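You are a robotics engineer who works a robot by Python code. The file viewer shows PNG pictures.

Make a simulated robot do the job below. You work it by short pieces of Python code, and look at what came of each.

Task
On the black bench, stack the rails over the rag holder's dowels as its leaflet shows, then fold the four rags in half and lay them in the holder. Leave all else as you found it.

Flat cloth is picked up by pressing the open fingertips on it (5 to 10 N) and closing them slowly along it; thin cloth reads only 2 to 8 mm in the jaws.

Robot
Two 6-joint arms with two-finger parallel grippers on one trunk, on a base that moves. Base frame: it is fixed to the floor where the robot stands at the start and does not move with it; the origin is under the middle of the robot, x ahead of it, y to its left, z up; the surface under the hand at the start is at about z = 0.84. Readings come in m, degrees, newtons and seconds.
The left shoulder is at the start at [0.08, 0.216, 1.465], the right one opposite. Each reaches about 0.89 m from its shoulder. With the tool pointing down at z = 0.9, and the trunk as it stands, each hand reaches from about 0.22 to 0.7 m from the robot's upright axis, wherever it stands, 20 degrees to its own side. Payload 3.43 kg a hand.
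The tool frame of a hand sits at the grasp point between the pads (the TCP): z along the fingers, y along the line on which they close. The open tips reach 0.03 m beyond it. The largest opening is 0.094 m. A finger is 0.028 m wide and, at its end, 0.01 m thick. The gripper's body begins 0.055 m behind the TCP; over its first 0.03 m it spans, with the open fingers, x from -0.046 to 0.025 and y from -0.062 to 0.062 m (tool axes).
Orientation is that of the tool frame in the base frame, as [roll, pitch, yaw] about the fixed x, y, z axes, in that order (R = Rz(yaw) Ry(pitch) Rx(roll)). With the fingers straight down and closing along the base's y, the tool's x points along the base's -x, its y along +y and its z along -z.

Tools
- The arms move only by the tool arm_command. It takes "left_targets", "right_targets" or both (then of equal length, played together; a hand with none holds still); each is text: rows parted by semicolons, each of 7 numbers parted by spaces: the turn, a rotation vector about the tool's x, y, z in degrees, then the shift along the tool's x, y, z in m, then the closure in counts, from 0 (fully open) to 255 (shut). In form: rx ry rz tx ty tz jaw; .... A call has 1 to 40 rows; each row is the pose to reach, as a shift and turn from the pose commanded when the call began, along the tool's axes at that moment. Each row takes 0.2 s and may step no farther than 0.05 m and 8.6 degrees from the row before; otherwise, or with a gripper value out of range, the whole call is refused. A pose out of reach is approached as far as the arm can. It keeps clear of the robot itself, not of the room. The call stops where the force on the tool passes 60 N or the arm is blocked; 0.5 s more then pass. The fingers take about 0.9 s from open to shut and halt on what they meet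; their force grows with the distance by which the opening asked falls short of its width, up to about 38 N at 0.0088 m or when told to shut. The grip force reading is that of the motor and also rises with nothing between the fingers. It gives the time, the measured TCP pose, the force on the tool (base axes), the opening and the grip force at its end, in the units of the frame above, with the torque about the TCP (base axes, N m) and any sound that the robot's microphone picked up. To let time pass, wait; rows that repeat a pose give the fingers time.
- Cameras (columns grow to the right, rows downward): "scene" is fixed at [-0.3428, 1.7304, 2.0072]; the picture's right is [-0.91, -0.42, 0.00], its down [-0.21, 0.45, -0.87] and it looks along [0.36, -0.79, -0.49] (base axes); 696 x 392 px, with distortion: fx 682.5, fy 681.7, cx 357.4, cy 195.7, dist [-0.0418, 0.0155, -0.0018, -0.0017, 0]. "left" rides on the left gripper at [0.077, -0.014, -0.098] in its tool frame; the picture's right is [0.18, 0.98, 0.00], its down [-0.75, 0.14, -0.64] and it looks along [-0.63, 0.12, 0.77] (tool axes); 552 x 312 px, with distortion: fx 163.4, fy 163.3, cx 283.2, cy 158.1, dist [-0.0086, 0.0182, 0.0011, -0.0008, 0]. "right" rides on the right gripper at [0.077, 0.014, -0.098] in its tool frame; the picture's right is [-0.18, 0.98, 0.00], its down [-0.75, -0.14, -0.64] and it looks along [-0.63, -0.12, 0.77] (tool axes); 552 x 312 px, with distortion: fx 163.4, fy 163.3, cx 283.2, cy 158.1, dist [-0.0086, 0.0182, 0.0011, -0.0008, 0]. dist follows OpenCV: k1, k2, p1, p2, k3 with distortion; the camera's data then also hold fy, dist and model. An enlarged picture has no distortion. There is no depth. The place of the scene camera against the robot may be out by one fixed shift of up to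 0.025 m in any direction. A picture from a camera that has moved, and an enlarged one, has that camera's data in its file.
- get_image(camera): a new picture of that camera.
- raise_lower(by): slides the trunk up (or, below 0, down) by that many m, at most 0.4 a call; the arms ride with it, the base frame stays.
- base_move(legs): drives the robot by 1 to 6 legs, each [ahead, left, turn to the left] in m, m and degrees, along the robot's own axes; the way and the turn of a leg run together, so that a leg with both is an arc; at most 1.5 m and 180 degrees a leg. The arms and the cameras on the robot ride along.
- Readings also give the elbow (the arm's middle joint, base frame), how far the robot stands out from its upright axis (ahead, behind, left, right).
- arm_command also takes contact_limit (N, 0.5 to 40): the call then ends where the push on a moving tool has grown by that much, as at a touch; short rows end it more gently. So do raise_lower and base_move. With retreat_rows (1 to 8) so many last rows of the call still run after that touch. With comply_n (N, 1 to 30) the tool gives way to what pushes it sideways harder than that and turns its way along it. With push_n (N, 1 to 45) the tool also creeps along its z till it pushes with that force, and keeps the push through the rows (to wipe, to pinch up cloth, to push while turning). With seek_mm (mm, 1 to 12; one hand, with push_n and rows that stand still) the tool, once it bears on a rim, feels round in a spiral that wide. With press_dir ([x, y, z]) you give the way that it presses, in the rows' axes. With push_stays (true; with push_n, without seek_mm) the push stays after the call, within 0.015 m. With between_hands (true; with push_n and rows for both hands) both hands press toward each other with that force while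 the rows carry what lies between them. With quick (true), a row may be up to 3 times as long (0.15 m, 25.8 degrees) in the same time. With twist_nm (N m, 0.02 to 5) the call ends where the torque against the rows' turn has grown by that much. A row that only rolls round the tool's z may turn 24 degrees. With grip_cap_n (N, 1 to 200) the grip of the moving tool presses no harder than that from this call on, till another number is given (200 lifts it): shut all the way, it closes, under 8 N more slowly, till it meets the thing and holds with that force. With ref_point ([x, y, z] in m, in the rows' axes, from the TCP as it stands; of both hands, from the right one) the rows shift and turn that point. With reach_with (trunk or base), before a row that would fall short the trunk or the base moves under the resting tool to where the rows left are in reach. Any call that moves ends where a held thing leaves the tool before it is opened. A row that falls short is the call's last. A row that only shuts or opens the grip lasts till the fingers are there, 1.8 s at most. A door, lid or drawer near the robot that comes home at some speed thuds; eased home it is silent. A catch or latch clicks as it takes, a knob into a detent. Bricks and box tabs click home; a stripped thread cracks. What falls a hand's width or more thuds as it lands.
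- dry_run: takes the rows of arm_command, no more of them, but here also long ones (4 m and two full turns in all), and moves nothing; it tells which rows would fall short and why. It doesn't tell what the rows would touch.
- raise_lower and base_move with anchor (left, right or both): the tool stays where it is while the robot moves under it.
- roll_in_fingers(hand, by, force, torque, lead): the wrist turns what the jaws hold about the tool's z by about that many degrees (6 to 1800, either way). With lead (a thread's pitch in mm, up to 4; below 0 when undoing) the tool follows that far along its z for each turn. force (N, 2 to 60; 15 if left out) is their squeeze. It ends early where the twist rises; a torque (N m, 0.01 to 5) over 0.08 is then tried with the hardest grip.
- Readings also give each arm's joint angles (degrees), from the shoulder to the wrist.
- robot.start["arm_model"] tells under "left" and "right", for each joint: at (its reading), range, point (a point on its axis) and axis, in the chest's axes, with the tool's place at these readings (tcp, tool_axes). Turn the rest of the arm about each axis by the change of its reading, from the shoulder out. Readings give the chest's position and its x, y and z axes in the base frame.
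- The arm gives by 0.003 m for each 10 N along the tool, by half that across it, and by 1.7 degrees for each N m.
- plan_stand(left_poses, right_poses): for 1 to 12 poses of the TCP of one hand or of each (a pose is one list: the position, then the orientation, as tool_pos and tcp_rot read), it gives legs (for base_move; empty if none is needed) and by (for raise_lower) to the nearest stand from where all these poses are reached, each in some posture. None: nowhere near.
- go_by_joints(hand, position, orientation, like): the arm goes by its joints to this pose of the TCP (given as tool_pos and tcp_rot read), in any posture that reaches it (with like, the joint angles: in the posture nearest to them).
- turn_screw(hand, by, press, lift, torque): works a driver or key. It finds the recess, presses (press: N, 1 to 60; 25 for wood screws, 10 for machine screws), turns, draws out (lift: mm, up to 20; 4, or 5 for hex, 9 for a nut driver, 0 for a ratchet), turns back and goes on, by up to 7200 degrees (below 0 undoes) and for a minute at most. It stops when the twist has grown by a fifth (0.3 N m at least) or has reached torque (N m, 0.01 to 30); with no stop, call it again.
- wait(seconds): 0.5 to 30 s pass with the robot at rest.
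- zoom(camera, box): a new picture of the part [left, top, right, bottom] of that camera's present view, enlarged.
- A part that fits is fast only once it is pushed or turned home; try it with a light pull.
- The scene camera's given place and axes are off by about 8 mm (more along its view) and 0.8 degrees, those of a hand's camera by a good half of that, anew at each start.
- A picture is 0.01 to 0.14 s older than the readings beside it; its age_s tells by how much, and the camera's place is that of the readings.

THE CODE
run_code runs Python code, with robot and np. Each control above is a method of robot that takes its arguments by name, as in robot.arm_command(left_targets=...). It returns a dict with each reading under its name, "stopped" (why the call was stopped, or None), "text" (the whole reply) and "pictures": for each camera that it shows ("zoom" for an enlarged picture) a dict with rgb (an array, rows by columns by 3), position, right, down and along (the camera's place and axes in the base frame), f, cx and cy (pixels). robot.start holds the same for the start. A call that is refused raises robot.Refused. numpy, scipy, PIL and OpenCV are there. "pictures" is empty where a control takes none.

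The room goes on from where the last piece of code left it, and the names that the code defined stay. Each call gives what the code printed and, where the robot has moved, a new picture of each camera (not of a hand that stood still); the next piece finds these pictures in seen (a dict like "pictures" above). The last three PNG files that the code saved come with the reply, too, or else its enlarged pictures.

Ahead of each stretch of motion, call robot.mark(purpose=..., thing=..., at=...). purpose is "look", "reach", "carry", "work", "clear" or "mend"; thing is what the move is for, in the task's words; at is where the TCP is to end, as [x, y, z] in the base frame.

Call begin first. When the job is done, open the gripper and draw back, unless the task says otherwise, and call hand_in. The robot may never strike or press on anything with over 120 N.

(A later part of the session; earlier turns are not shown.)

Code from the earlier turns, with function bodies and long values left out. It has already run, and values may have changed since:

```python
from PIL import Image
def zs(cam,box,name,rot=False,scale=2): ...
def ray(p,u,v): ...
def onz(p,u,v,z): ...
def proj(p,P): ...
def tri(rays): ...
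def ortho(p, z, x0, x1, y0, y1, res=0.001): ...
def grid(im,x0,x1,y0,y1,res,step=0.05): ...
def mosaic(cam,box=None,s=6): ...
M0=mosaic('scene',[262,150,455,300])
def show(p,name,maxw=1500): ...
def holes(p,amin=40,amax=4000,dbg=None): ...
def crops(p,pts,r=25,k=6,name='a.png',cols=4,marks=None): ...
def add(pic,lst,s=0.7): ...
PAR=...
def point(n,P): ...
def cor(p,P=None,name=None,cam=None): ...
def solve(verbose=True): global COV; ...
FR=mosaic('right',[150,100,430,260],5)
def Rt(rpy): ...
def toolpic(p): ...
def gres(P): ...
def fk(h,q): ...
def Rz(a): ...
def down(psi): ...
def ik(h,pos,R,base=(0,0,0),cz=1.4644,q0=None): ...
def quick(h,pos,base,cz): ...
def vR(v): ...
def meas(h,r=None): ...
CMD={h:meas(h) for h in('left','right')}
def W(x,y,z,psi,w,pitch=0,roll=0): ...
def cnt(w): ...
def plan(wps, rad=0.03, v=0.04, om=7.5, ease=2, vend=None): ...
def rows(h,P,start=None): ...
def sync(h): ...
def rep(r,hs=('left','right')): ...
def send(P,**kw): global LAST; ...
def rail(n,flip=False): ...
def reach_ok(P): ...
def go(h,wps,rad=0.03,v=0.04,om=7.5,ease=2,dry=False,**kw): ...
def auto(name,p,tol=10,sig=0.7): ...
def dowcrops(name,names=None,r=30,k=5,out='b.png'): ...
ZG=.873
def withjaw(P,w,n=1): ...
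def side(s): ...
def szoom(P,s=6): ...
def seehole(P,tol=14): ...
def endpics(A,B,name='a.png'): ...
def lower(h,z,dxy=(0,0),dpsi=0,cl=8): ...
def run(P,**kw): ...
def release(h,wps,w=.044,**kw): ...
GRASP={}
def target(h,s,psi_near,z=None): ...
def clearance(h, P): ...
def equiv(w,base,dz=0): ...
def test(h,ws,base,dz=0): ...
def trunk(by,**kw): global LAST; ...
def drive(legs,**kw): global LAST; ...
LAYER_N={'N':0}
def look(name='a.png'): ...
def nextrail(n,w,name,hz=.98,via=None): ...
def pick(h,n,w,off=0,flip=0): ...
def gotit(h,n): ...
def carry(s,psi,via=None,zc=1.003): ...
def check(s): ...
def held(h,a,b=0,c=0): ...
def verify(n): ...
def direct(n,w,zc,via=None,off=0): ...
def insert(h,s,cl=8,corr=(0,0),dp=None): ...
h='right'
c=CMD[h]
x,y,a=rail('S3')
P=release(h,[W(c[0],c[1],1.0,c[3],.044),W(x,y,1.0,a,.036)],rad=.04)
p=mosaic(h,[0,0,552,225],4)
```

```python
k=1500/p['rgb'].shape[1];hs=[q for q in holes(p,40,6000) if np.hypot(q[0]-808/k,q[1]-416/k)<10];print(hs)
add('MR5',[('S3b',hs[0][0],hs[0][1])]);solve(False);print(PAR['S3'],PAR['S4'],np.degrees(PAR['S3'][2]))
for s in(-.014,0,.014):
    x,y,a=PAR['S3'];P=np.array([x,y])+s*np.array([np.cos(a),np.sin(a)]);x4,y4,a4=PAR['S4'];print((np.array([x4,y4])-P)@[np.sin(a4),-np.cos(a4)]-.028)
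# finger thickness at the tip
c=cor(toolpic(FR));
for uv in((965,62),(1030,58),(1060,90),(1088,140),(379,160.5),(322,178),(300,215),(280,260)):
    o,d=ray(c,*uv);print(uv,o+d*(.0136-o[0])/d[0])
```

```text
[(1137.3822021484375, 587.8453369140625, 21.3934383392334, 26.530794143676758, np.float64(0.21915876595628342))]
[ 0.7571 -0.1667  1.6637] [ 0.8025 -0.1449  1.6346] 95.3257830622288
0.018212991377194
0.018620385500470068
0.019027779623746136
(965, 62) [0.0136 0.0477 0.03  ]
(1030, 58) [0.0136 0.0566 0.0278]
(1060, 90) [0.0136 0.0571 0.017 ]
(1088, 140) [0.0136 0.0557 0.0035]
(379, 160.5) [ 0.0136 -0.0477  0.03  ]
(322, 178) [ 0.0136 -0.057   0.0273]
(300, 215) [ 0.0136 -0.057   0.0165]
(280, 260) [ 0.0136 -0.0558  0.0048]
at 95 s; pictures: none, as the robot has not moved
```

```python
r=trunk(-.094)
def pick(h,n,w,off=0,zm=.91):
    x,y,a=rail(n);c=CMD[h];psi=a
    t=W(x,y,ZG,psi,w);t[:2]+=off*np.array([-np.sin(np.radians(psi)),np.cos(np.radians(psi))])
    e=meas(h)-c;t[3]-=((e[3]+180)%360-180)*.7;t[:2]-=e[:2]*.8;t[2]-=e[2]*.8
    m=t.copy();m[2]=zm
    r=run({h:withjaw(plan([c,m,t],v=.02,ease=2,rad=.005),0)})
    gotit(h,n)
pick('right','S3',.036,off=-.0005,zm=.893)
```

```text
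t 96.3 stopped None chest [0.0229 0.0092 1.39  ] {}
left [ 0.1228  0.6431  0.9261 -8.     -0.4     0.1     0.044 ] err mm [-0.3  1.   0.1] deg [ 0.  -0.4  0.1] F [-0.2, 0.4, -0.5] T [0.01, -0.05, 0.06] grip 0.0 q [53.4, 11.7, 0.0, 100.9, 0.4, -112.5, -83.2]
right [ 0.7605 -0.1651  0.9087 93.2     0.     -0.1     0.035 ] err mm [-0.1  1.3  2.7] deg [-0.12  0.   -0.1 ] F [2.6, 1.0, 1.1] T [-0.1, 0.44, 0.11] grip 0.0 q [22.4, 40.5, 0.0, 51.7, 0.0, -92.1, -93.7]
t 98.1 stopped None chest [0.0231 0.0093 1.3901] {}
right [ 0.7578 -0.1666  0.8726 95.5    -0.      0.1     0.0269] err mm [0.1 1.1 1.8] deg [ 0.09 -0.    0.1 ] F [1.0, 0.1, 0.4] T [-0.05, 0.12, 0.07] grip 37.4 q [22.6, 41.3, 0.0, 43.8, 0.0, -85.1, -96.1]
grasp {'n': 'S3', 'along': np.float64(-5.873107010860633e-05), 'dz': np.float64(0.03260000000000007)}
a [ 0.7664 -0.2662  0.8556] [-0.1 -0.3  0. ]
b [ 0.7479 -0.0672  0.8556] None
at 98 s; pictures: scene, right, left, 611_zoom.png, 612_zoom.png
```

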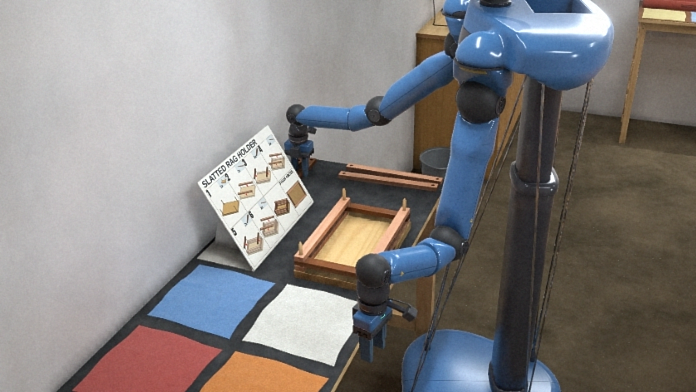

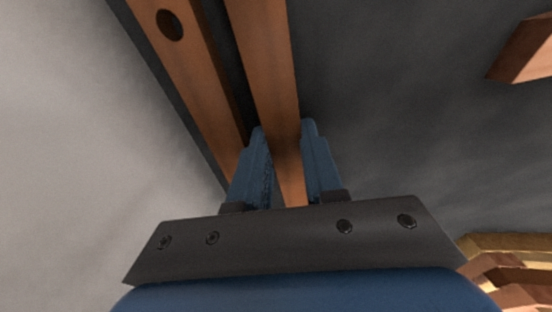

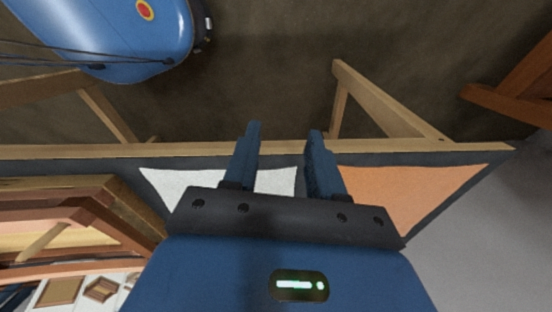

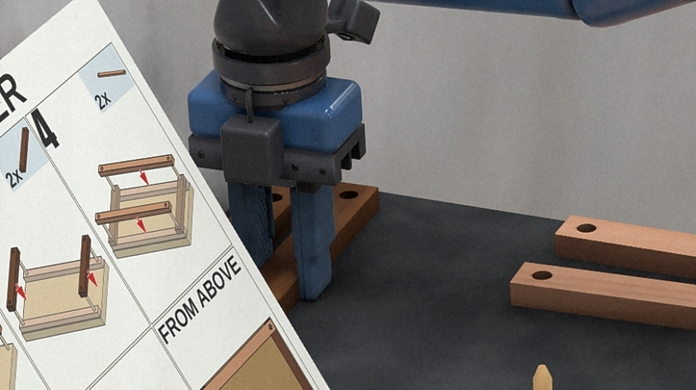

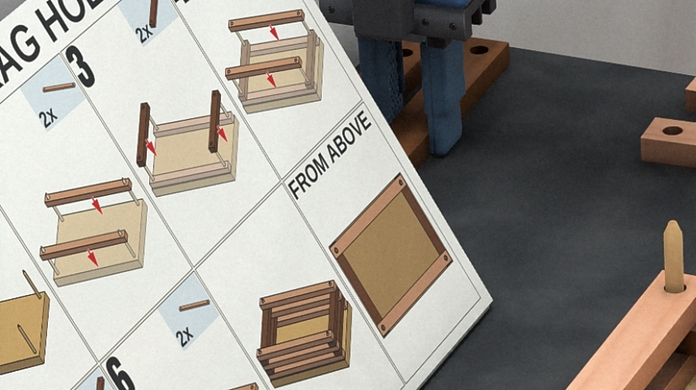

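```python
LAYER_N.update(L=3,R=3)
C,a,A,B=side('L');robot.mark(purpose='carry',thing='short rail',at=[C[0],C[1],.946])
r=trunk(.094)
def carry(s,psi,via=None,zc=1.003,lift=True):
    h='right';t,A,B=target(h,s,psi,.9585+GRASP[h]['dz']);c=CMD[h];t[:2]-=np.array([0,.0006])
    zc=zc+GRASP[h]['dz']-.033
    P=plan([c]+([W(c[0],c[1],zc,c[3],0)] if lift else [])+(via or [])+[W(t[0],t[1],zc,t[3],0),t],rad=[.04]*lift+[.06]*len(via or [])+[.01],v=.04)
    cl=clearance(h,P);print(len(P),cl);assert cl>.004
    robot.mark(purpose='carry',thing=('long' if GRASP[h]['n'][0]=='L' else 'short')+' rail',at=[t[0],t[1],.898+.016*LAYER_N[s]])
    r=run({h:P});check(s)
carry('L',4,via=[W(.575,-.11,1.004,78,0)],lift=False)
```

```text
t 99.8 stopped None chest [0.0235 0.0093 1.4839] {}
left [ 0.123   0.6427  1.0185 -8.     -0.4     0.1     0.044 ] err mm [-0.1  0.6 -1.5] deg [ 0.  -0.4  0.1] F [-1.0, -1.2, -0.1] T [0.15, -0.1, -0.08] grip 0.0 q [53.4, 11.6, 0.0, 100.8, 0.4, -112.4, -83.2]
right [ 0.758  -0.1667  0.9659 95.5    -0.      0.1     0.0269] err mm [0.3 1.  1.1] deg [ 0.09 -0.    0.1 ] F [0.5, -0.4, 0.5] T [-0.01, 0.14, -0.03] grip 38.1 q [22.6, 41.3, 0.0, 43.7, 0.0, -85.0, -96.1]
20 0.007310292656265066
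t 104.3 stopped None chest [0.0233 0.009  1.4839] {}
right [ 0.3588  0.3658  0.9914  3.7    -0.3     0.1     0.0269] err mm [-0.5  1.1  0.3] deg [ 0.01 -0.3   0.1 ] F [-0.4, 0.7, 0.7] T [-0.09, -0.17, 0.07] grip 38.2 q [-49.1, 34.7, 0.0, 60.1, -0.2, -94.6, 67.5]
reckoned hole-dowel [-0.4  0.5] scene None left [-1.5  0.7] 
reckoned hole-dowel [-0.4  0.6] scene [-1.1 -0.3]
at 104 s; pictures: scene, right, left, a.png
```

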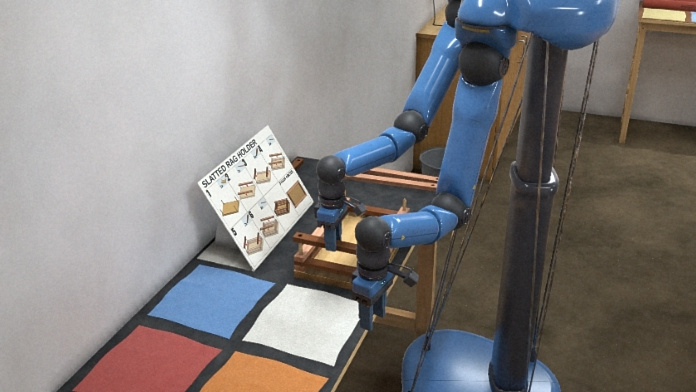

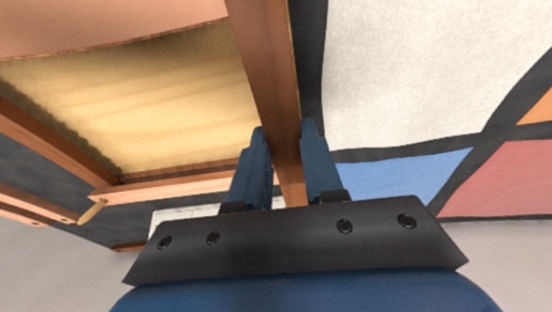

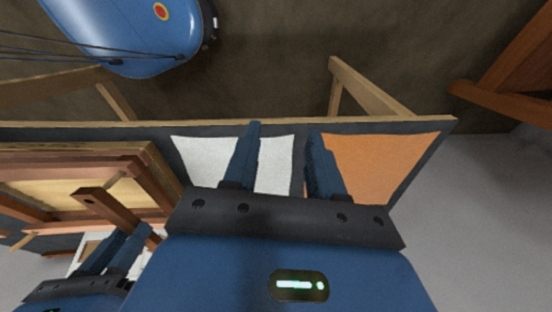

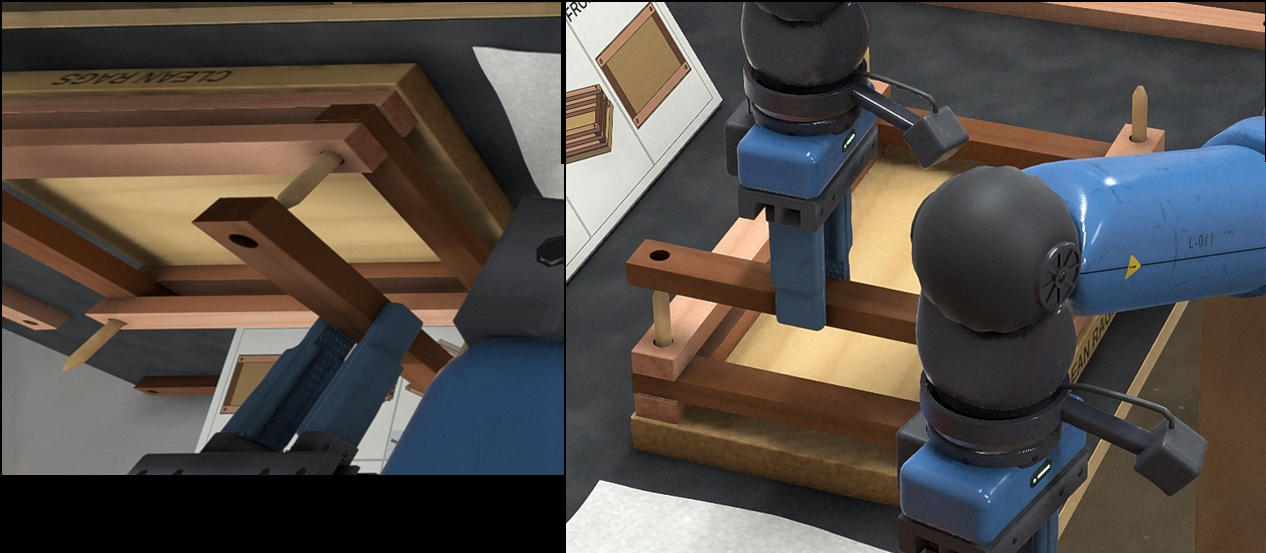

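```python
insert('right','L',corr=(.0004,.0003));look('b.png')
m=meas('right');assert abs(m[2]-(.8648+3*.0161+GRASP['right']['dz']))<.002
h='right';c=CMD[h];x,y,a=rail('S4');n_=np.array([-np.sin(np.radians(a)),np.cos(np.radians(a))]);g=np.array([x,y])+.029*n_-[0,.001]
P=release(h,[W(c[0],c[1],1.0,c[3],.044),W(.58,-.09,1.0,68,.07),W(g[0],g[1],1.0,a,.094)],rad=[.04,.07],ease=3)
robot.mark(purpose='reach',thing='short rail',at=[g[0],g[1],ZG])
r=run({h:P})
p=mosaic(h,[0,0,552,225],4);auto('MR6',p,tol=10);show(p,'a.png');solve(False);print(PAR['S4'],PAR['n_MR6'])
```

```text
corr [ 0.9 -0.2] 0 z 0.9445000000000001
t 106.8 stopped None chest [0.0231 0.0094 1.4839] {}
right [0.3598 0.3656 0.9455 3.7    0.     0.2    0.0269] err mm [-0.4  1.1  1. ] deg [0.01 0.   0.2 ] F [0.3, 2.5, 3.3] T [-0.08, 0.16, 0.13] grip 38.3 q [-48.9, 35.8, 0.0, 49.8, 0.1, -85.4, 67.2]
t 112.1 stopped None chest [0.0234 0.0092 1.4839] {}
right [ 0.7733 -0.1467  1.0012 93.6    -0.2    -0.1     0.0938] err mm [-0.2  1.   1.2] deg [-0.06 -0.2  -0.1 ] F [-0.7, 0.1, 1.1] T [-0.09, -0.1, 0.11] grip 0.1 q [20.7, 43.8, 0.0, 45.3, 0.2, -89.0, -92.4]
S4b [-0.8  0.4] 1.03; 
[ 0.8025 -0.1449  1.6345] [ 0.0001  0.0002  0.      0.0001 -0.0001  0.    ]
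at 112 s; pictures: scene, right, b.png, a.png
```

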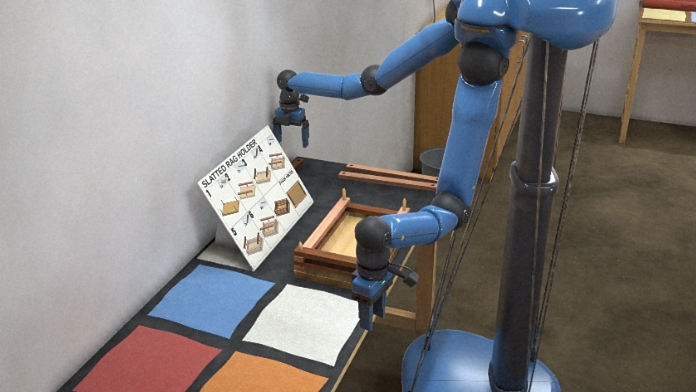

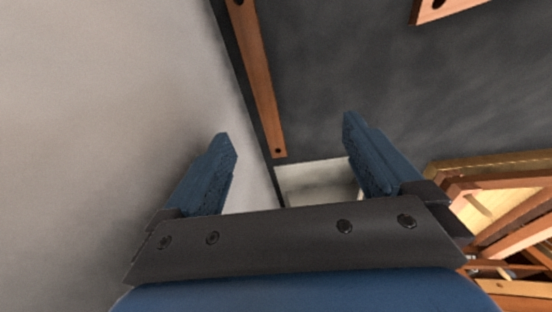

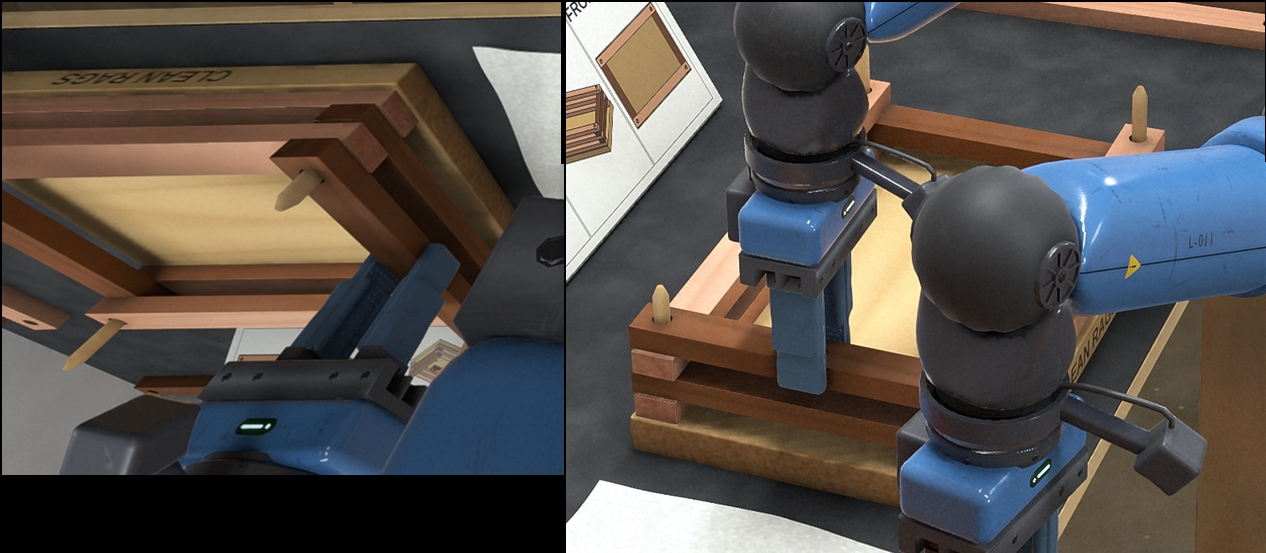

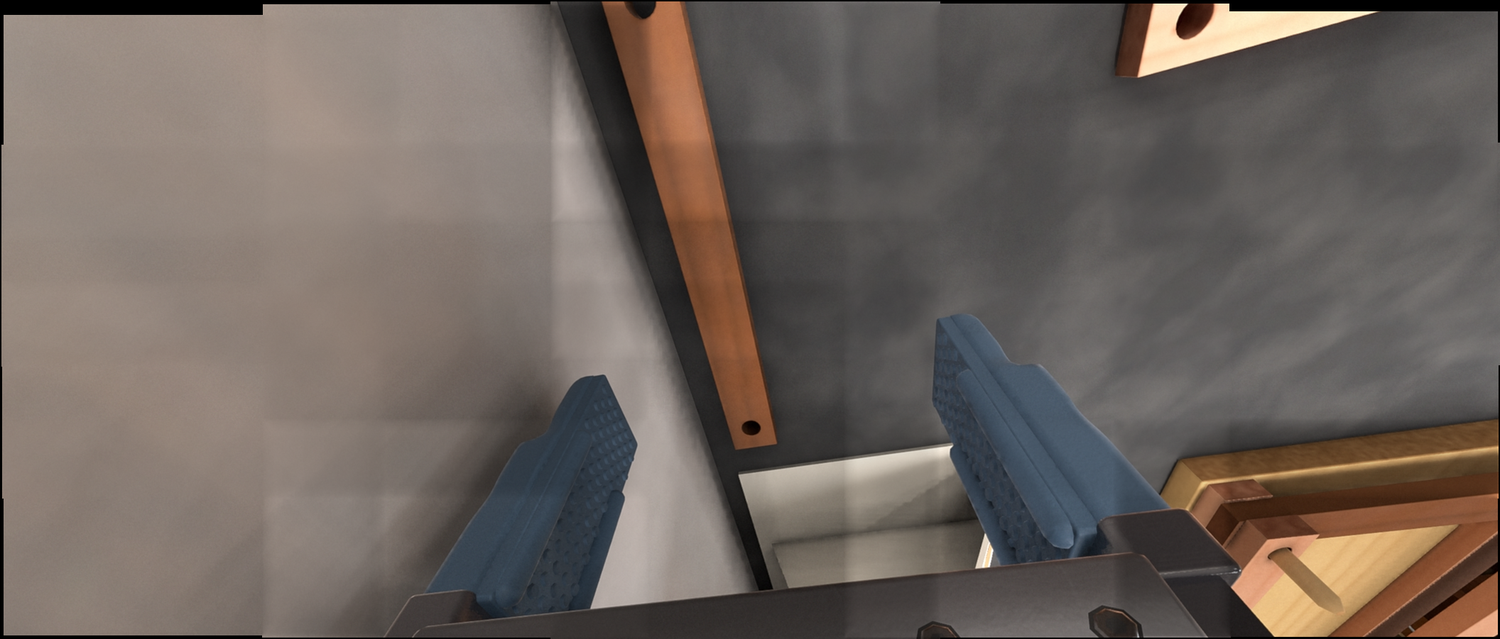

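```python
r=trunk(-.105)
h='right';c=CMD[h];e=meas(h)-c;t=c.copy();t[2]=ZG-e[2]
P=plan([c,t],v=.015,ease=1)
for w in np.linspace(.094,.03,9)[1:]: P=withjaw(P,w)
P=withjaw(P,0)
r=run({h:P});gotit(h,'S4')
p=mosaic(h,[200,0,380,215],4);show(p,'a.png')
P=held(h,-.1);p,uv,Q=seehole(P);print(P,Q)
```

```text
t 113.9 stopped None chest [0.023  0.0092 1.3795] {}
left [ 0.1228  0.643   0.9149 -8.     -0.4     0.1     0.044 ] err mm [-0.3  0.9 -0.1] deg [ 0.  -0.4  0.1] F [-0.1, 2.1, -0.6] T [-0.21, -0.03, -0.03] grip 0.0 q [53.4, 11.7, 0.0, 100.9, 0.4, -112.4, -83.2]
right [ 0.7733 -0.1465  0.8974 93.6    -0.1    -0.2     0.0938] err mm [-0.2  1.2  2.4] deg [-0.06 -0.1  -0.2 ] F [1.6, -0.6, 1.1] T [0.04, 0.29, 0.13] grip 0.0 q [20.7, 43.9, 0.0, 45.3, 0.2, -89.0, -92.2]
t 118.6 stopped None chest [0.0229 0.0092 1.3795] {}
right [ 0.7732 -0.1466  0.8728 93.6    -0.1    -0.1     0.0269] err mm [-0.3  1.1  2.2] deg [-0.06 -0.1  -0.1 ] F [-0.4, 0.1, 2.2] T [-0.09, 0.2, 0.07] grip 37.8 q [20.7, 45.4, 0.0, 37.9, 0.1, -83.2, -92.3]
grasp {'n': 'S4', 'along': np.float64(-0.0001230242327561422), 'dz': np.float64(0.03280000000000005)}
a [ 0.8089 -0.2446  0.8556] None
b [ 0.7962 -0.0452  0.8556] None
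[ 0.7795 -0.2465  0.8557] [ 0.7795 -0.2466  0.8557]
at 119 s; pictures: scene, right, left, a.png
```

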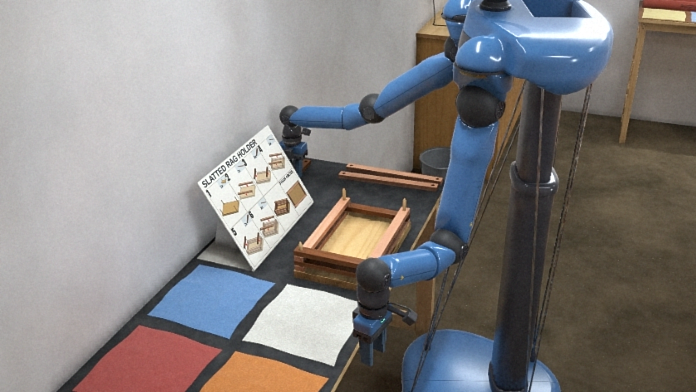

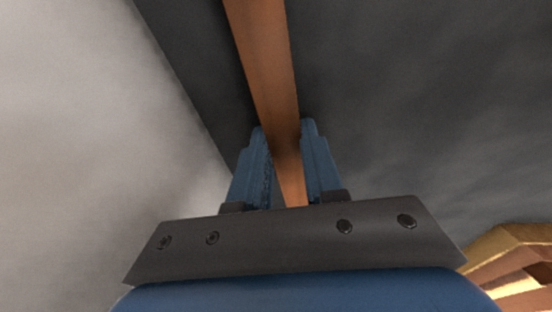

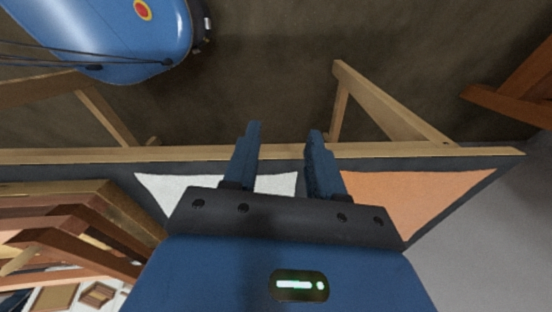

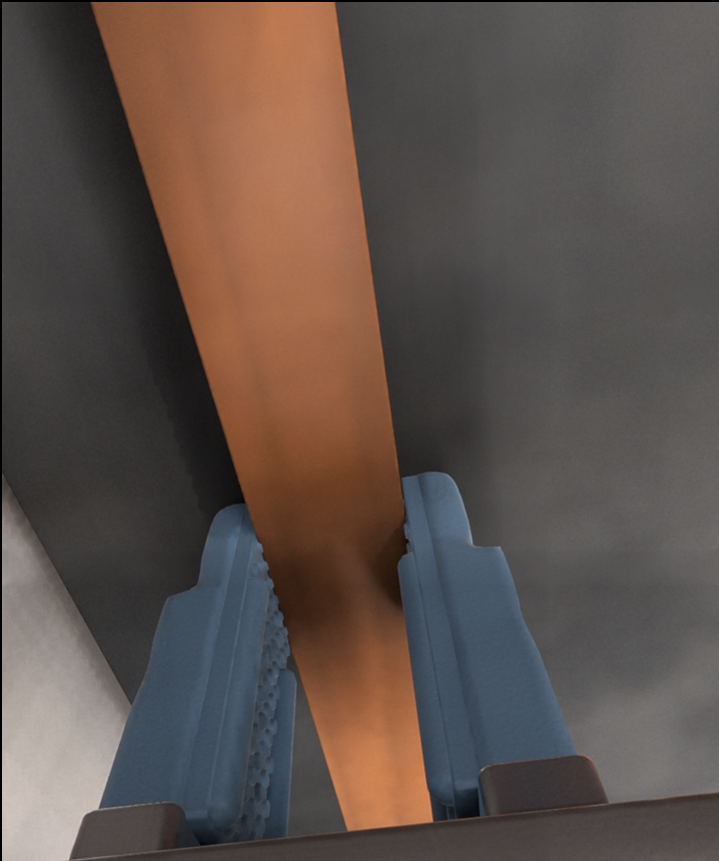

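```python
C,a,A,B=side('R');robot.mark(purpose='carry',thing='short rail',at=[C[0],C[1],.946])
r=trunk(.105)
carry('R',4,via=[W(.59,-.12,1.004,72,0)],lift=False)
```

```text
t 120.5 stopped None chest [0.0236 0.0093 1.4841] {}
left [ 0.1233  0.6429  1.0184 -8.     -0.4     0.1     0.044 ] err mm [ 0.2  0.8 -1.6] deg [ 0.  -0.4  0.1] F [0.4, -1.2, -1.7] T [0.11, 0.07, 0.05] grip 0.1 q [53.4, 11.7, 0.0, 100.8, 0.4, -112.3, -83.2]
right [ 0.7735 -0.1465  0.9764 93.6    -0.1     0.      0.0269] err mm [-0.   1.2  0.8] deg [-0.06 -0.1   0.  ] F [-0.2, 0.4, 0.1] T [0.0, -0.1, 0.09] grip 38.2 q [20.7, 45.4, 0.0, 37.8, 0.1, -83.1, -92.3]
16 0.00745670069561602
t 124.2 stopped None chest [0.0231 0.0092 1.4841] {}
right [ 0.3796  0.0408  0.9921  3.8    -0.3    -0.2     0.0269] err mm [-0.7  1.1  0.8] deg [ 0.11 -0.3  -0.2 ] F [1.1, 0.3, 1.9] T [-0.18, 0.04, 0.19] grip 38.0 q [-23.2, -9.9, 0.0, 120.4, -0.3, -110.4, 41.3]
reckoned hole-dowel [-0.6  0.2] scene [-0.5 -1.7] 
reckoned hole-dowel [-0.7  0.6] scene [-0.9  0.1]
at 124 s; pictures: scene, right, left, a.png
```

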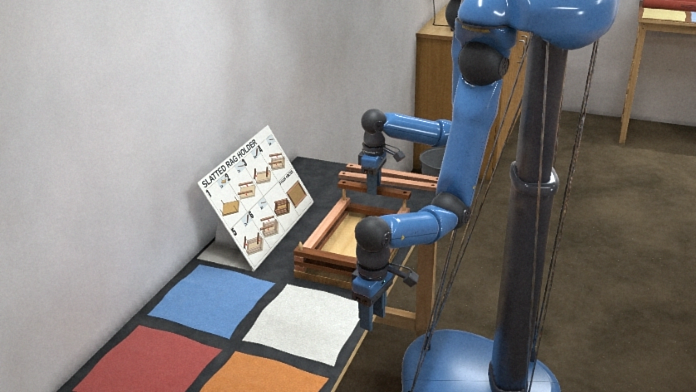

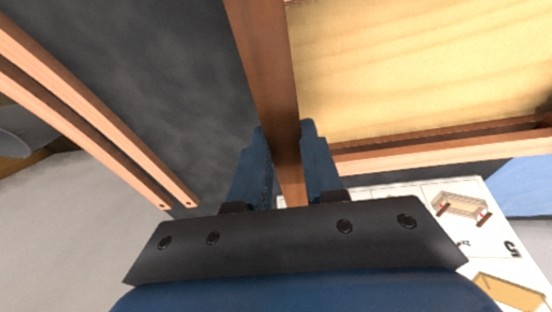

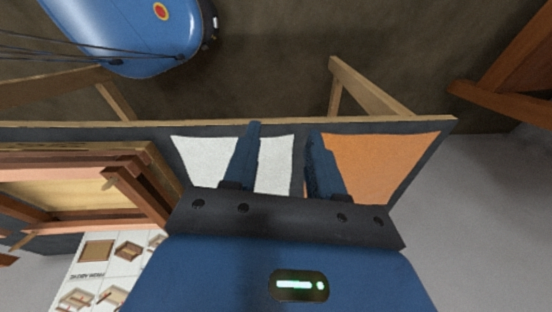

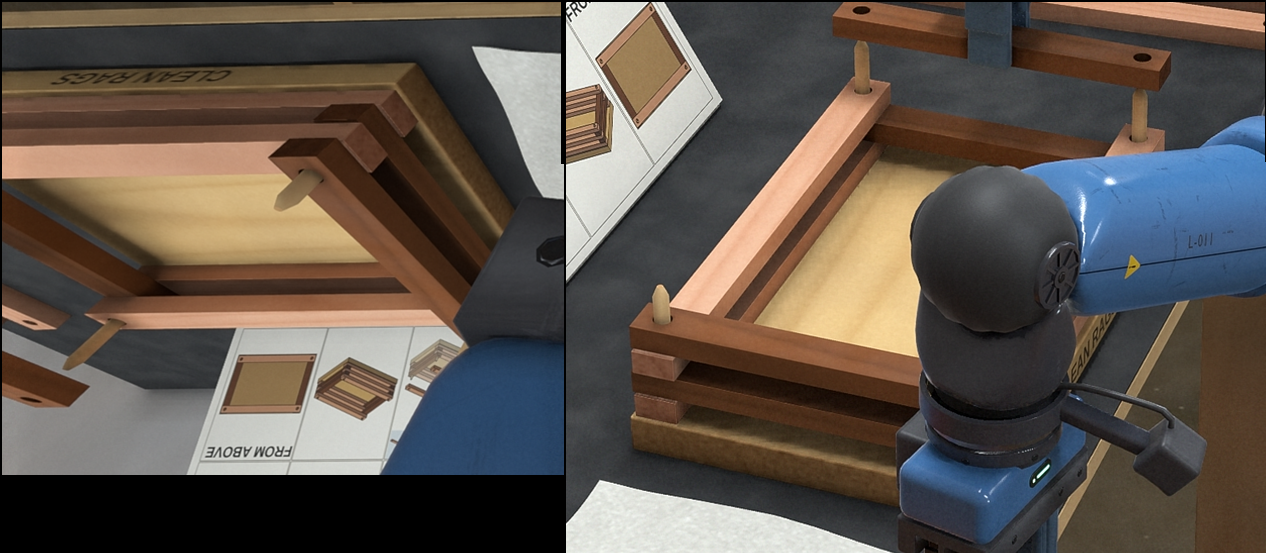

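```python
insert('right','R',corr=(0,.0004),dp=-.2);look('b.png')
m=meas('right');assert abs(m[2]-(.8648+3*.0161+GRASP['right']['dz']))<.002
direct('L4',.042,.99)
```

```text
corr [ 0.7 -0.1] -0.2 z 0.9447000000000001
t 126.5 stopped None chest [0.0231 0.0092 1.4841] {}
right [ 0.3802  0.0404  0.9457  3.6    -0.2    -0.1     0.0269] err mm [-0.9  0.7  1. ] deg [ 0.11 -0.2  -0.1 ] F [0.8, 0.3, 1.2] T [-0.01, 0.12, 0.15] grip 38.0 q [-23.0, -11.1, 0.0, 113.0, -0.2, -101.9, 41.4]
L4a [ 0.1 -0.2  0. ]
L4b [-0.2  0.3  0. ]
17
t 131.5 stopped None chest [0.0229 0.0093 1.4841] {}
right [ 0.4455 -0.2336  0.8735  6.9    -0.2    -0.3     0.0269] err mm [-0.1  1.2  1.3] deg [ 0.14 -0.2  -0.3 ] F [-0.7, 1.1, 2.7] T [-0.16, 0.0, 0.14] grip 37.8 q [37.1, -12.2, 0.0, 101.0, -0.2, -88.5, -22.0]
grasp {'n': 'L4', 'along': np.float64(5.533044271470096e-05), 'dz': np.float64(0.033500000000000085)}
a [ 0.2839 -0.2532  0.8556] [-0.   0.5  0. ]
b [ 0.6073 -0.2148  0.8556] [-0.2  0.6  0. ]
at 132 s; pictures: scene, right, b.png
```

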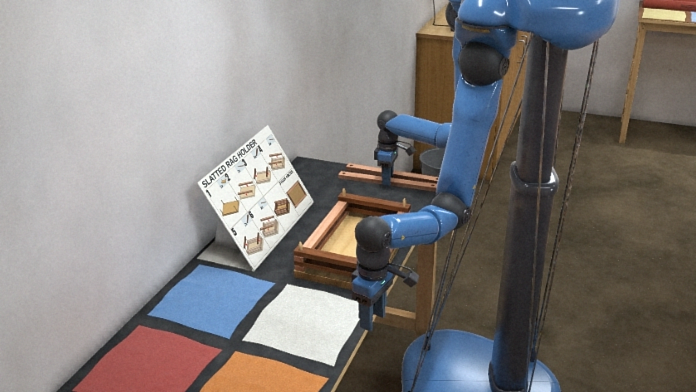

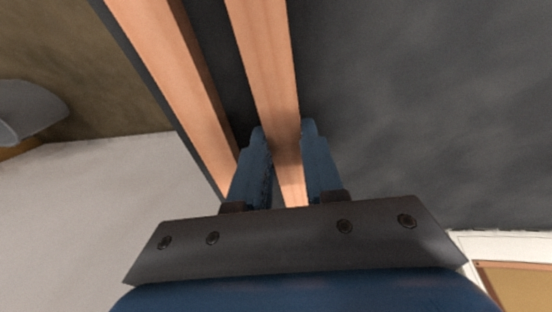

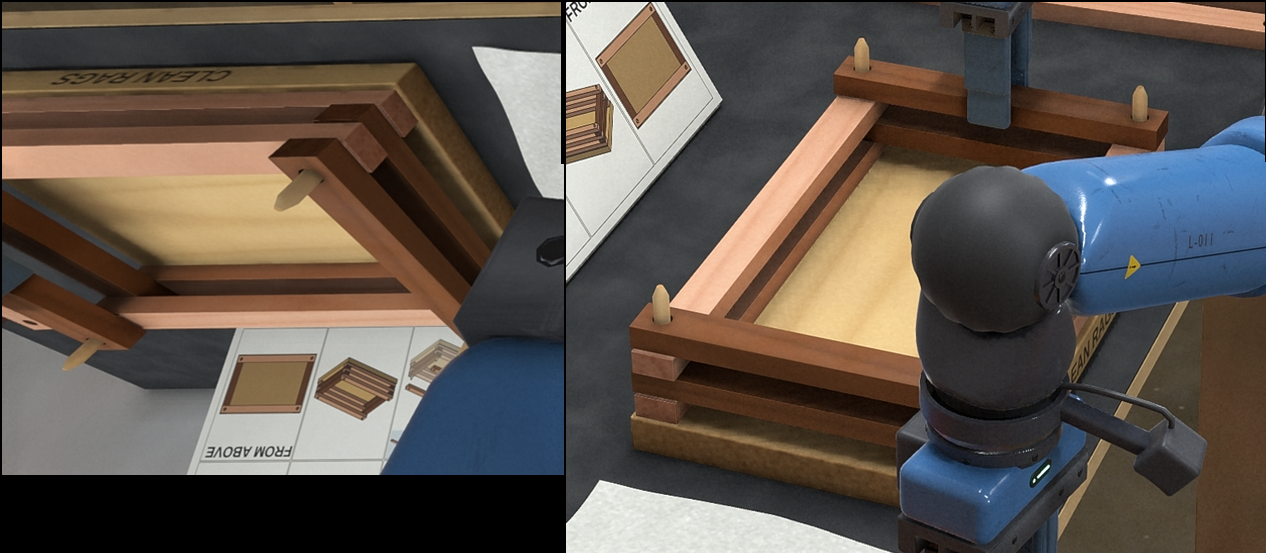

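```python
LAYER_N.update(F=4,N=4);carry('F',94)
```

```text
17 0.008186548046129533
t 135.4 stopped None chest [0.0232 0.0089 1.4841] {}
right [ 0.4691  0.2089  0.9923 93.8     0.1     0.1     0.0269] err mm [-0.3  0.3  0.3] deg [0.11 0.1  0.1 ] F [-0.5, 0.4, 0.9] T [-0.02, -0.01, 0.22] grip 38.0 q [-29.8, 19.2, 0.0, 85.2, 0.0, -104.6, -42.0]
reckoned hole-dowel [-0.1 -0.3] scene [-0.1 -0.6] 
reckoned hole-dowel [-0.7 -0.3] scene [-1.6  1.4]
at 135 s; pictures: scene, right, a.png
```

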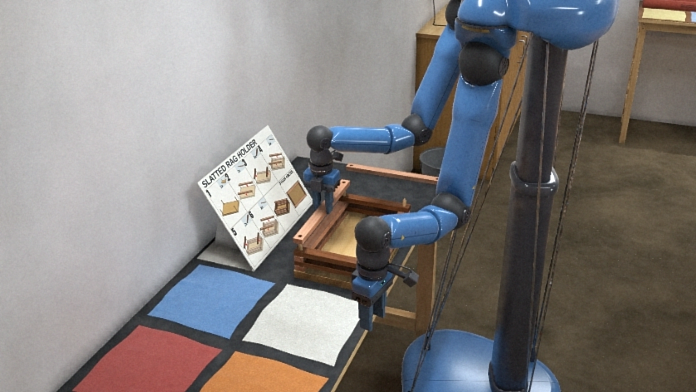

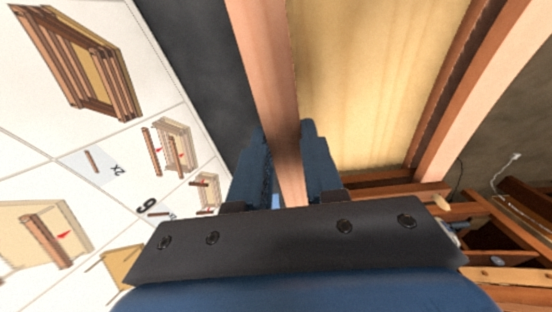

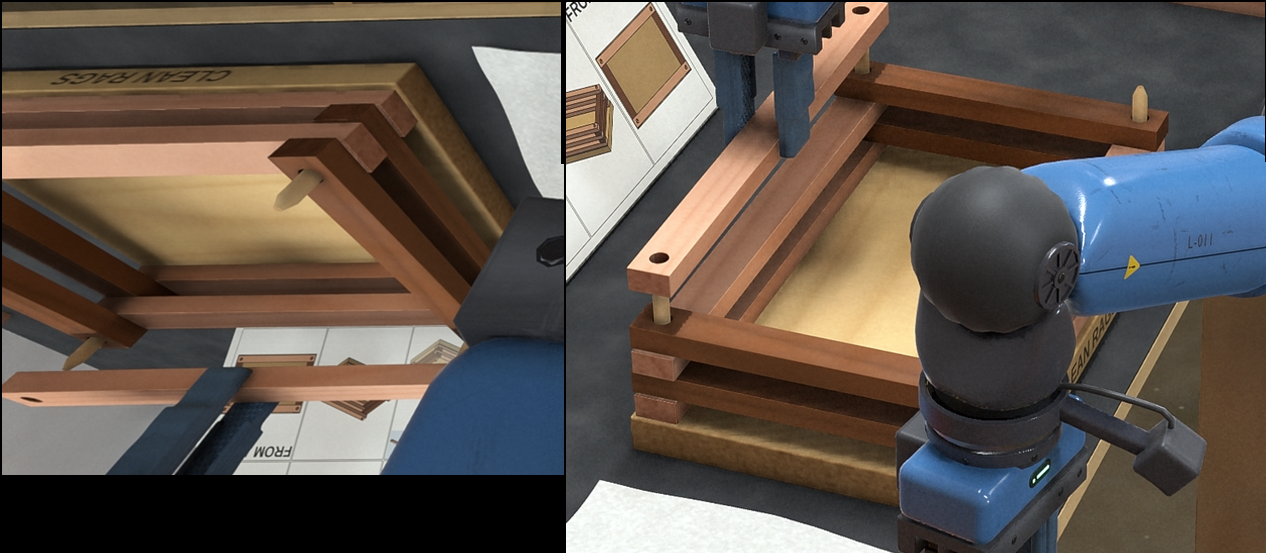

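```python
insert('right','F',corr=(0,0),dp=-.15);look('b.png')
m=meas('right');assert abs(m[2]-(.8648+4*.0161+GRASP['right']['dz']))<.002
direct('L5',.042,1.0)
```

```text
corr [0.3 0.3] -0.15 z 0.9615000000000001
t 137.1 stopped None chest [0.0231 0.0094 1.4841] {}
right [ 0.4693  0.2101  0.9628 93.7    -0.2     0.1     0.0269] err mm [-0.5  1.2  1.3] deg [ 0.16 -0.2   0.1 ] F [-1.3, 0.9, 1.8] T [0.13, -0.11, 0.04] grip 38.5 q [-29.8, 18.8, 0.0, 80.6, 0.2, -99.2, -41.9]
L5a [ 1.   0.5 -0. ]
L5b [-0.2  0.6  0. ]
23
t 143.2 stopped None chest [0.0231 0.0092 1.4841] {}
right [ 0.4468 -0.2926  0.8739  3.8     0.     -0.3     0.0269] err mm [0.2 1.  1.7] deg [ 0.18  0.   -0.3 ] F [-0.1, 0.2, 0.0] T [-0.02, 0.06, 0.15] grip 37.8 q [48.0, -8.7, 0.0, 97.9, -0.3, -89.1, -29.7]
grasp {'n': 'L5', 'along': np.float64(-0.00018682274773338474), 'dz': np.float64(0.03390000000000004)}
a [ 0.2841 -0.3031  0.8556] [ 1.3 -0.4  0. ]
b [ 0.6091 -0.2825  0.8556] [ 0.4 -0.1  0. ]
at 143 s; pictures: scene, right, b.png
```

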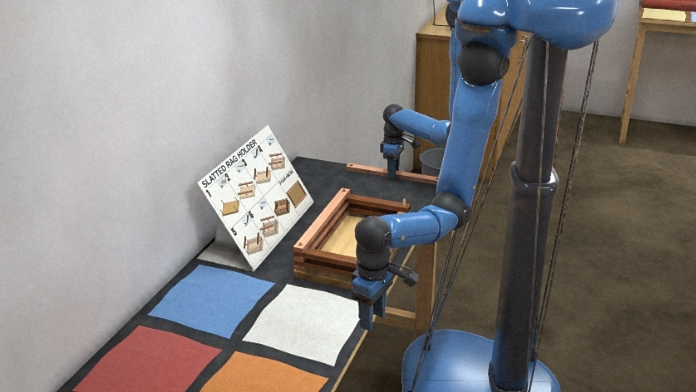

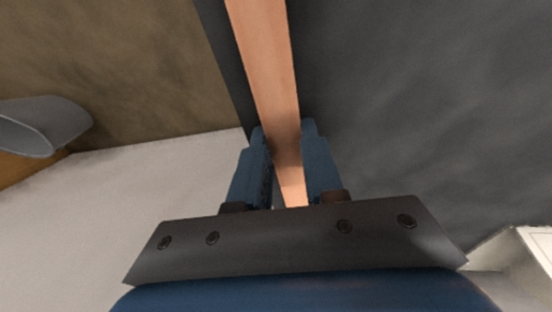

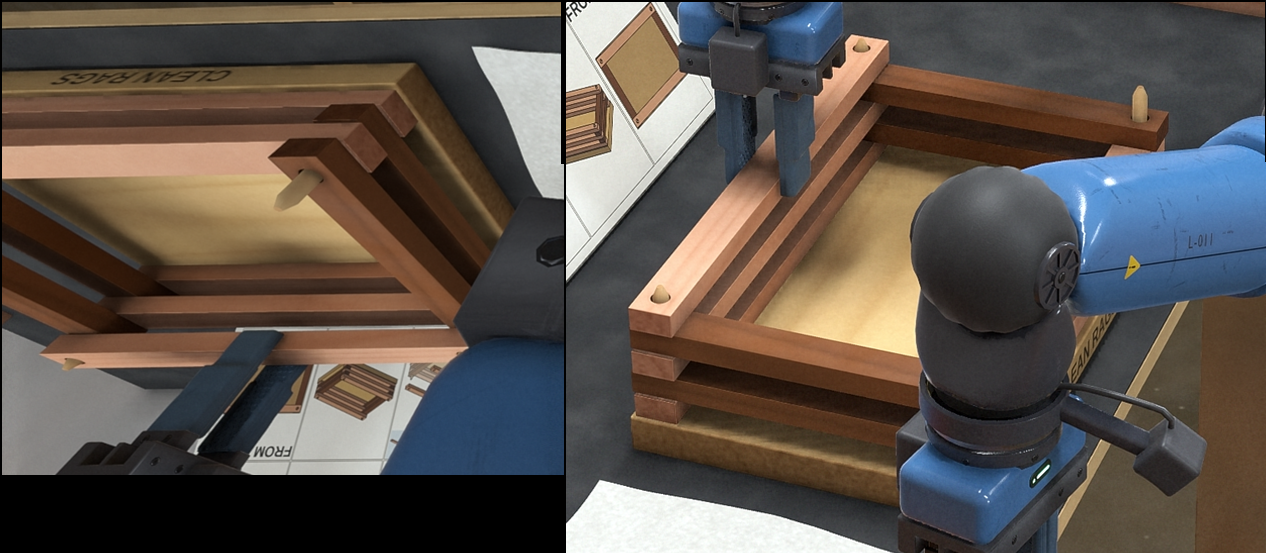

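```python
GRASP['right']['along']+=.0003
carry('N',94,via=[W(.40,.02,1.004,50,0)])
```

```text
19 0.008592684540914691
t 147.5 stopped None chest [0.0232 0.0089 1.4841] {}
right [ 0.2691  0.1967  0.993  93.6     0.1     0.      0.0269] err mm [-0.9  1.   0.6] deg [-0.09  0.1   0.  ] F [0.1, 1.2, 1.7] T [0.05, 0.09, 0.28] grip 37.8 q [-53.7, 3.4, 0.0, 106.5, 0.0, -110.1, -17.9]
reckoned hole-dowel [-1.2  0.4] scene None 
reckoned hole-dowel [-0.7  0.4] scene None left [-0.3 -0.2]
at 147 s; pictures: scene, right, a.png
```

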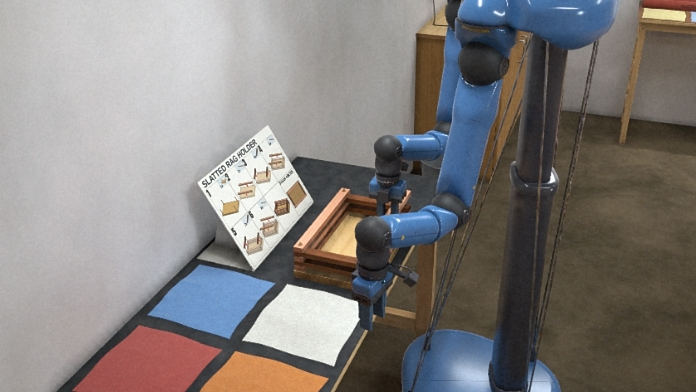

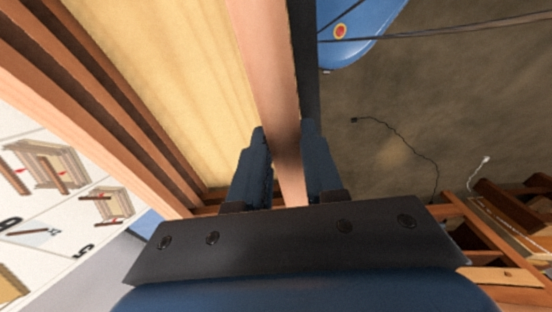

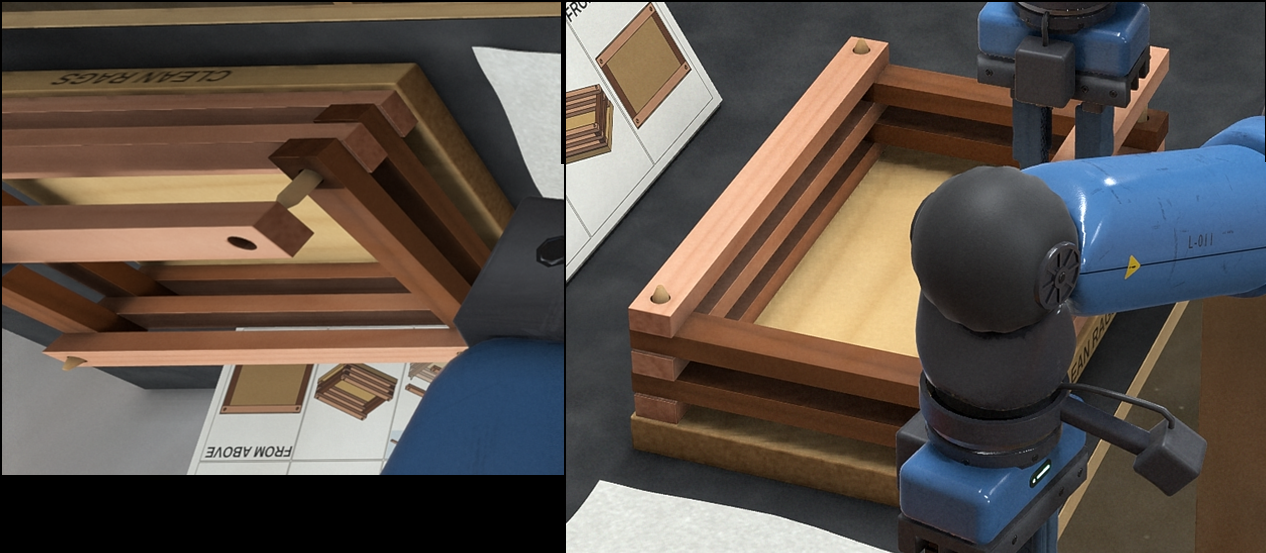

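```python
insert('right','N',corr=(-.0002,0));look('b.png')
MRag=mosaic('scene',[50,250,380,392],3)
X0,X1,Y0,Y1=.17,.83,.33,1.05
im=ortho(cor(M0),.842,X0,X1,Y0,Y1,.0006)*0
im=ortho(cor(MRag),.842,X0,X1,Y0,Y1,.0006);Image.fromarray(grid(im,X0,X1,Y0,Y1,.0006,.05)).save('a.png')
pl=mosaic('left',[150,100,480,260],4);im=ortho(cor(pl),.842,X0,X1,Y0,Y1,.0006);Image.fromarray(grid(im,X0,X1,Y0,Y1,.0006,.05)).save('c.png')
```

```text
corr [ 0.7 -0.4] 0 z 0.9619000000000001
t 149.2 stopped None chest [0.0229 0.0095 1.4841] {}
right [ 0.2704  0.1967  0.9626 93.7     0.1    -0.      0.0269] err mm [-0.4  1.5  0.7] deg [ 0.01  0.1  -0.  ] F [-1.3, 0.8, 1.2] T [-0.02, 0.04, 0.13] grip 38.1 q [-53.5, 2.5, 0.0, 102.1, 0.0, -104.6, -18.2]
at 149 s; pictures: scene, right, b.png, a.png, c.png
```

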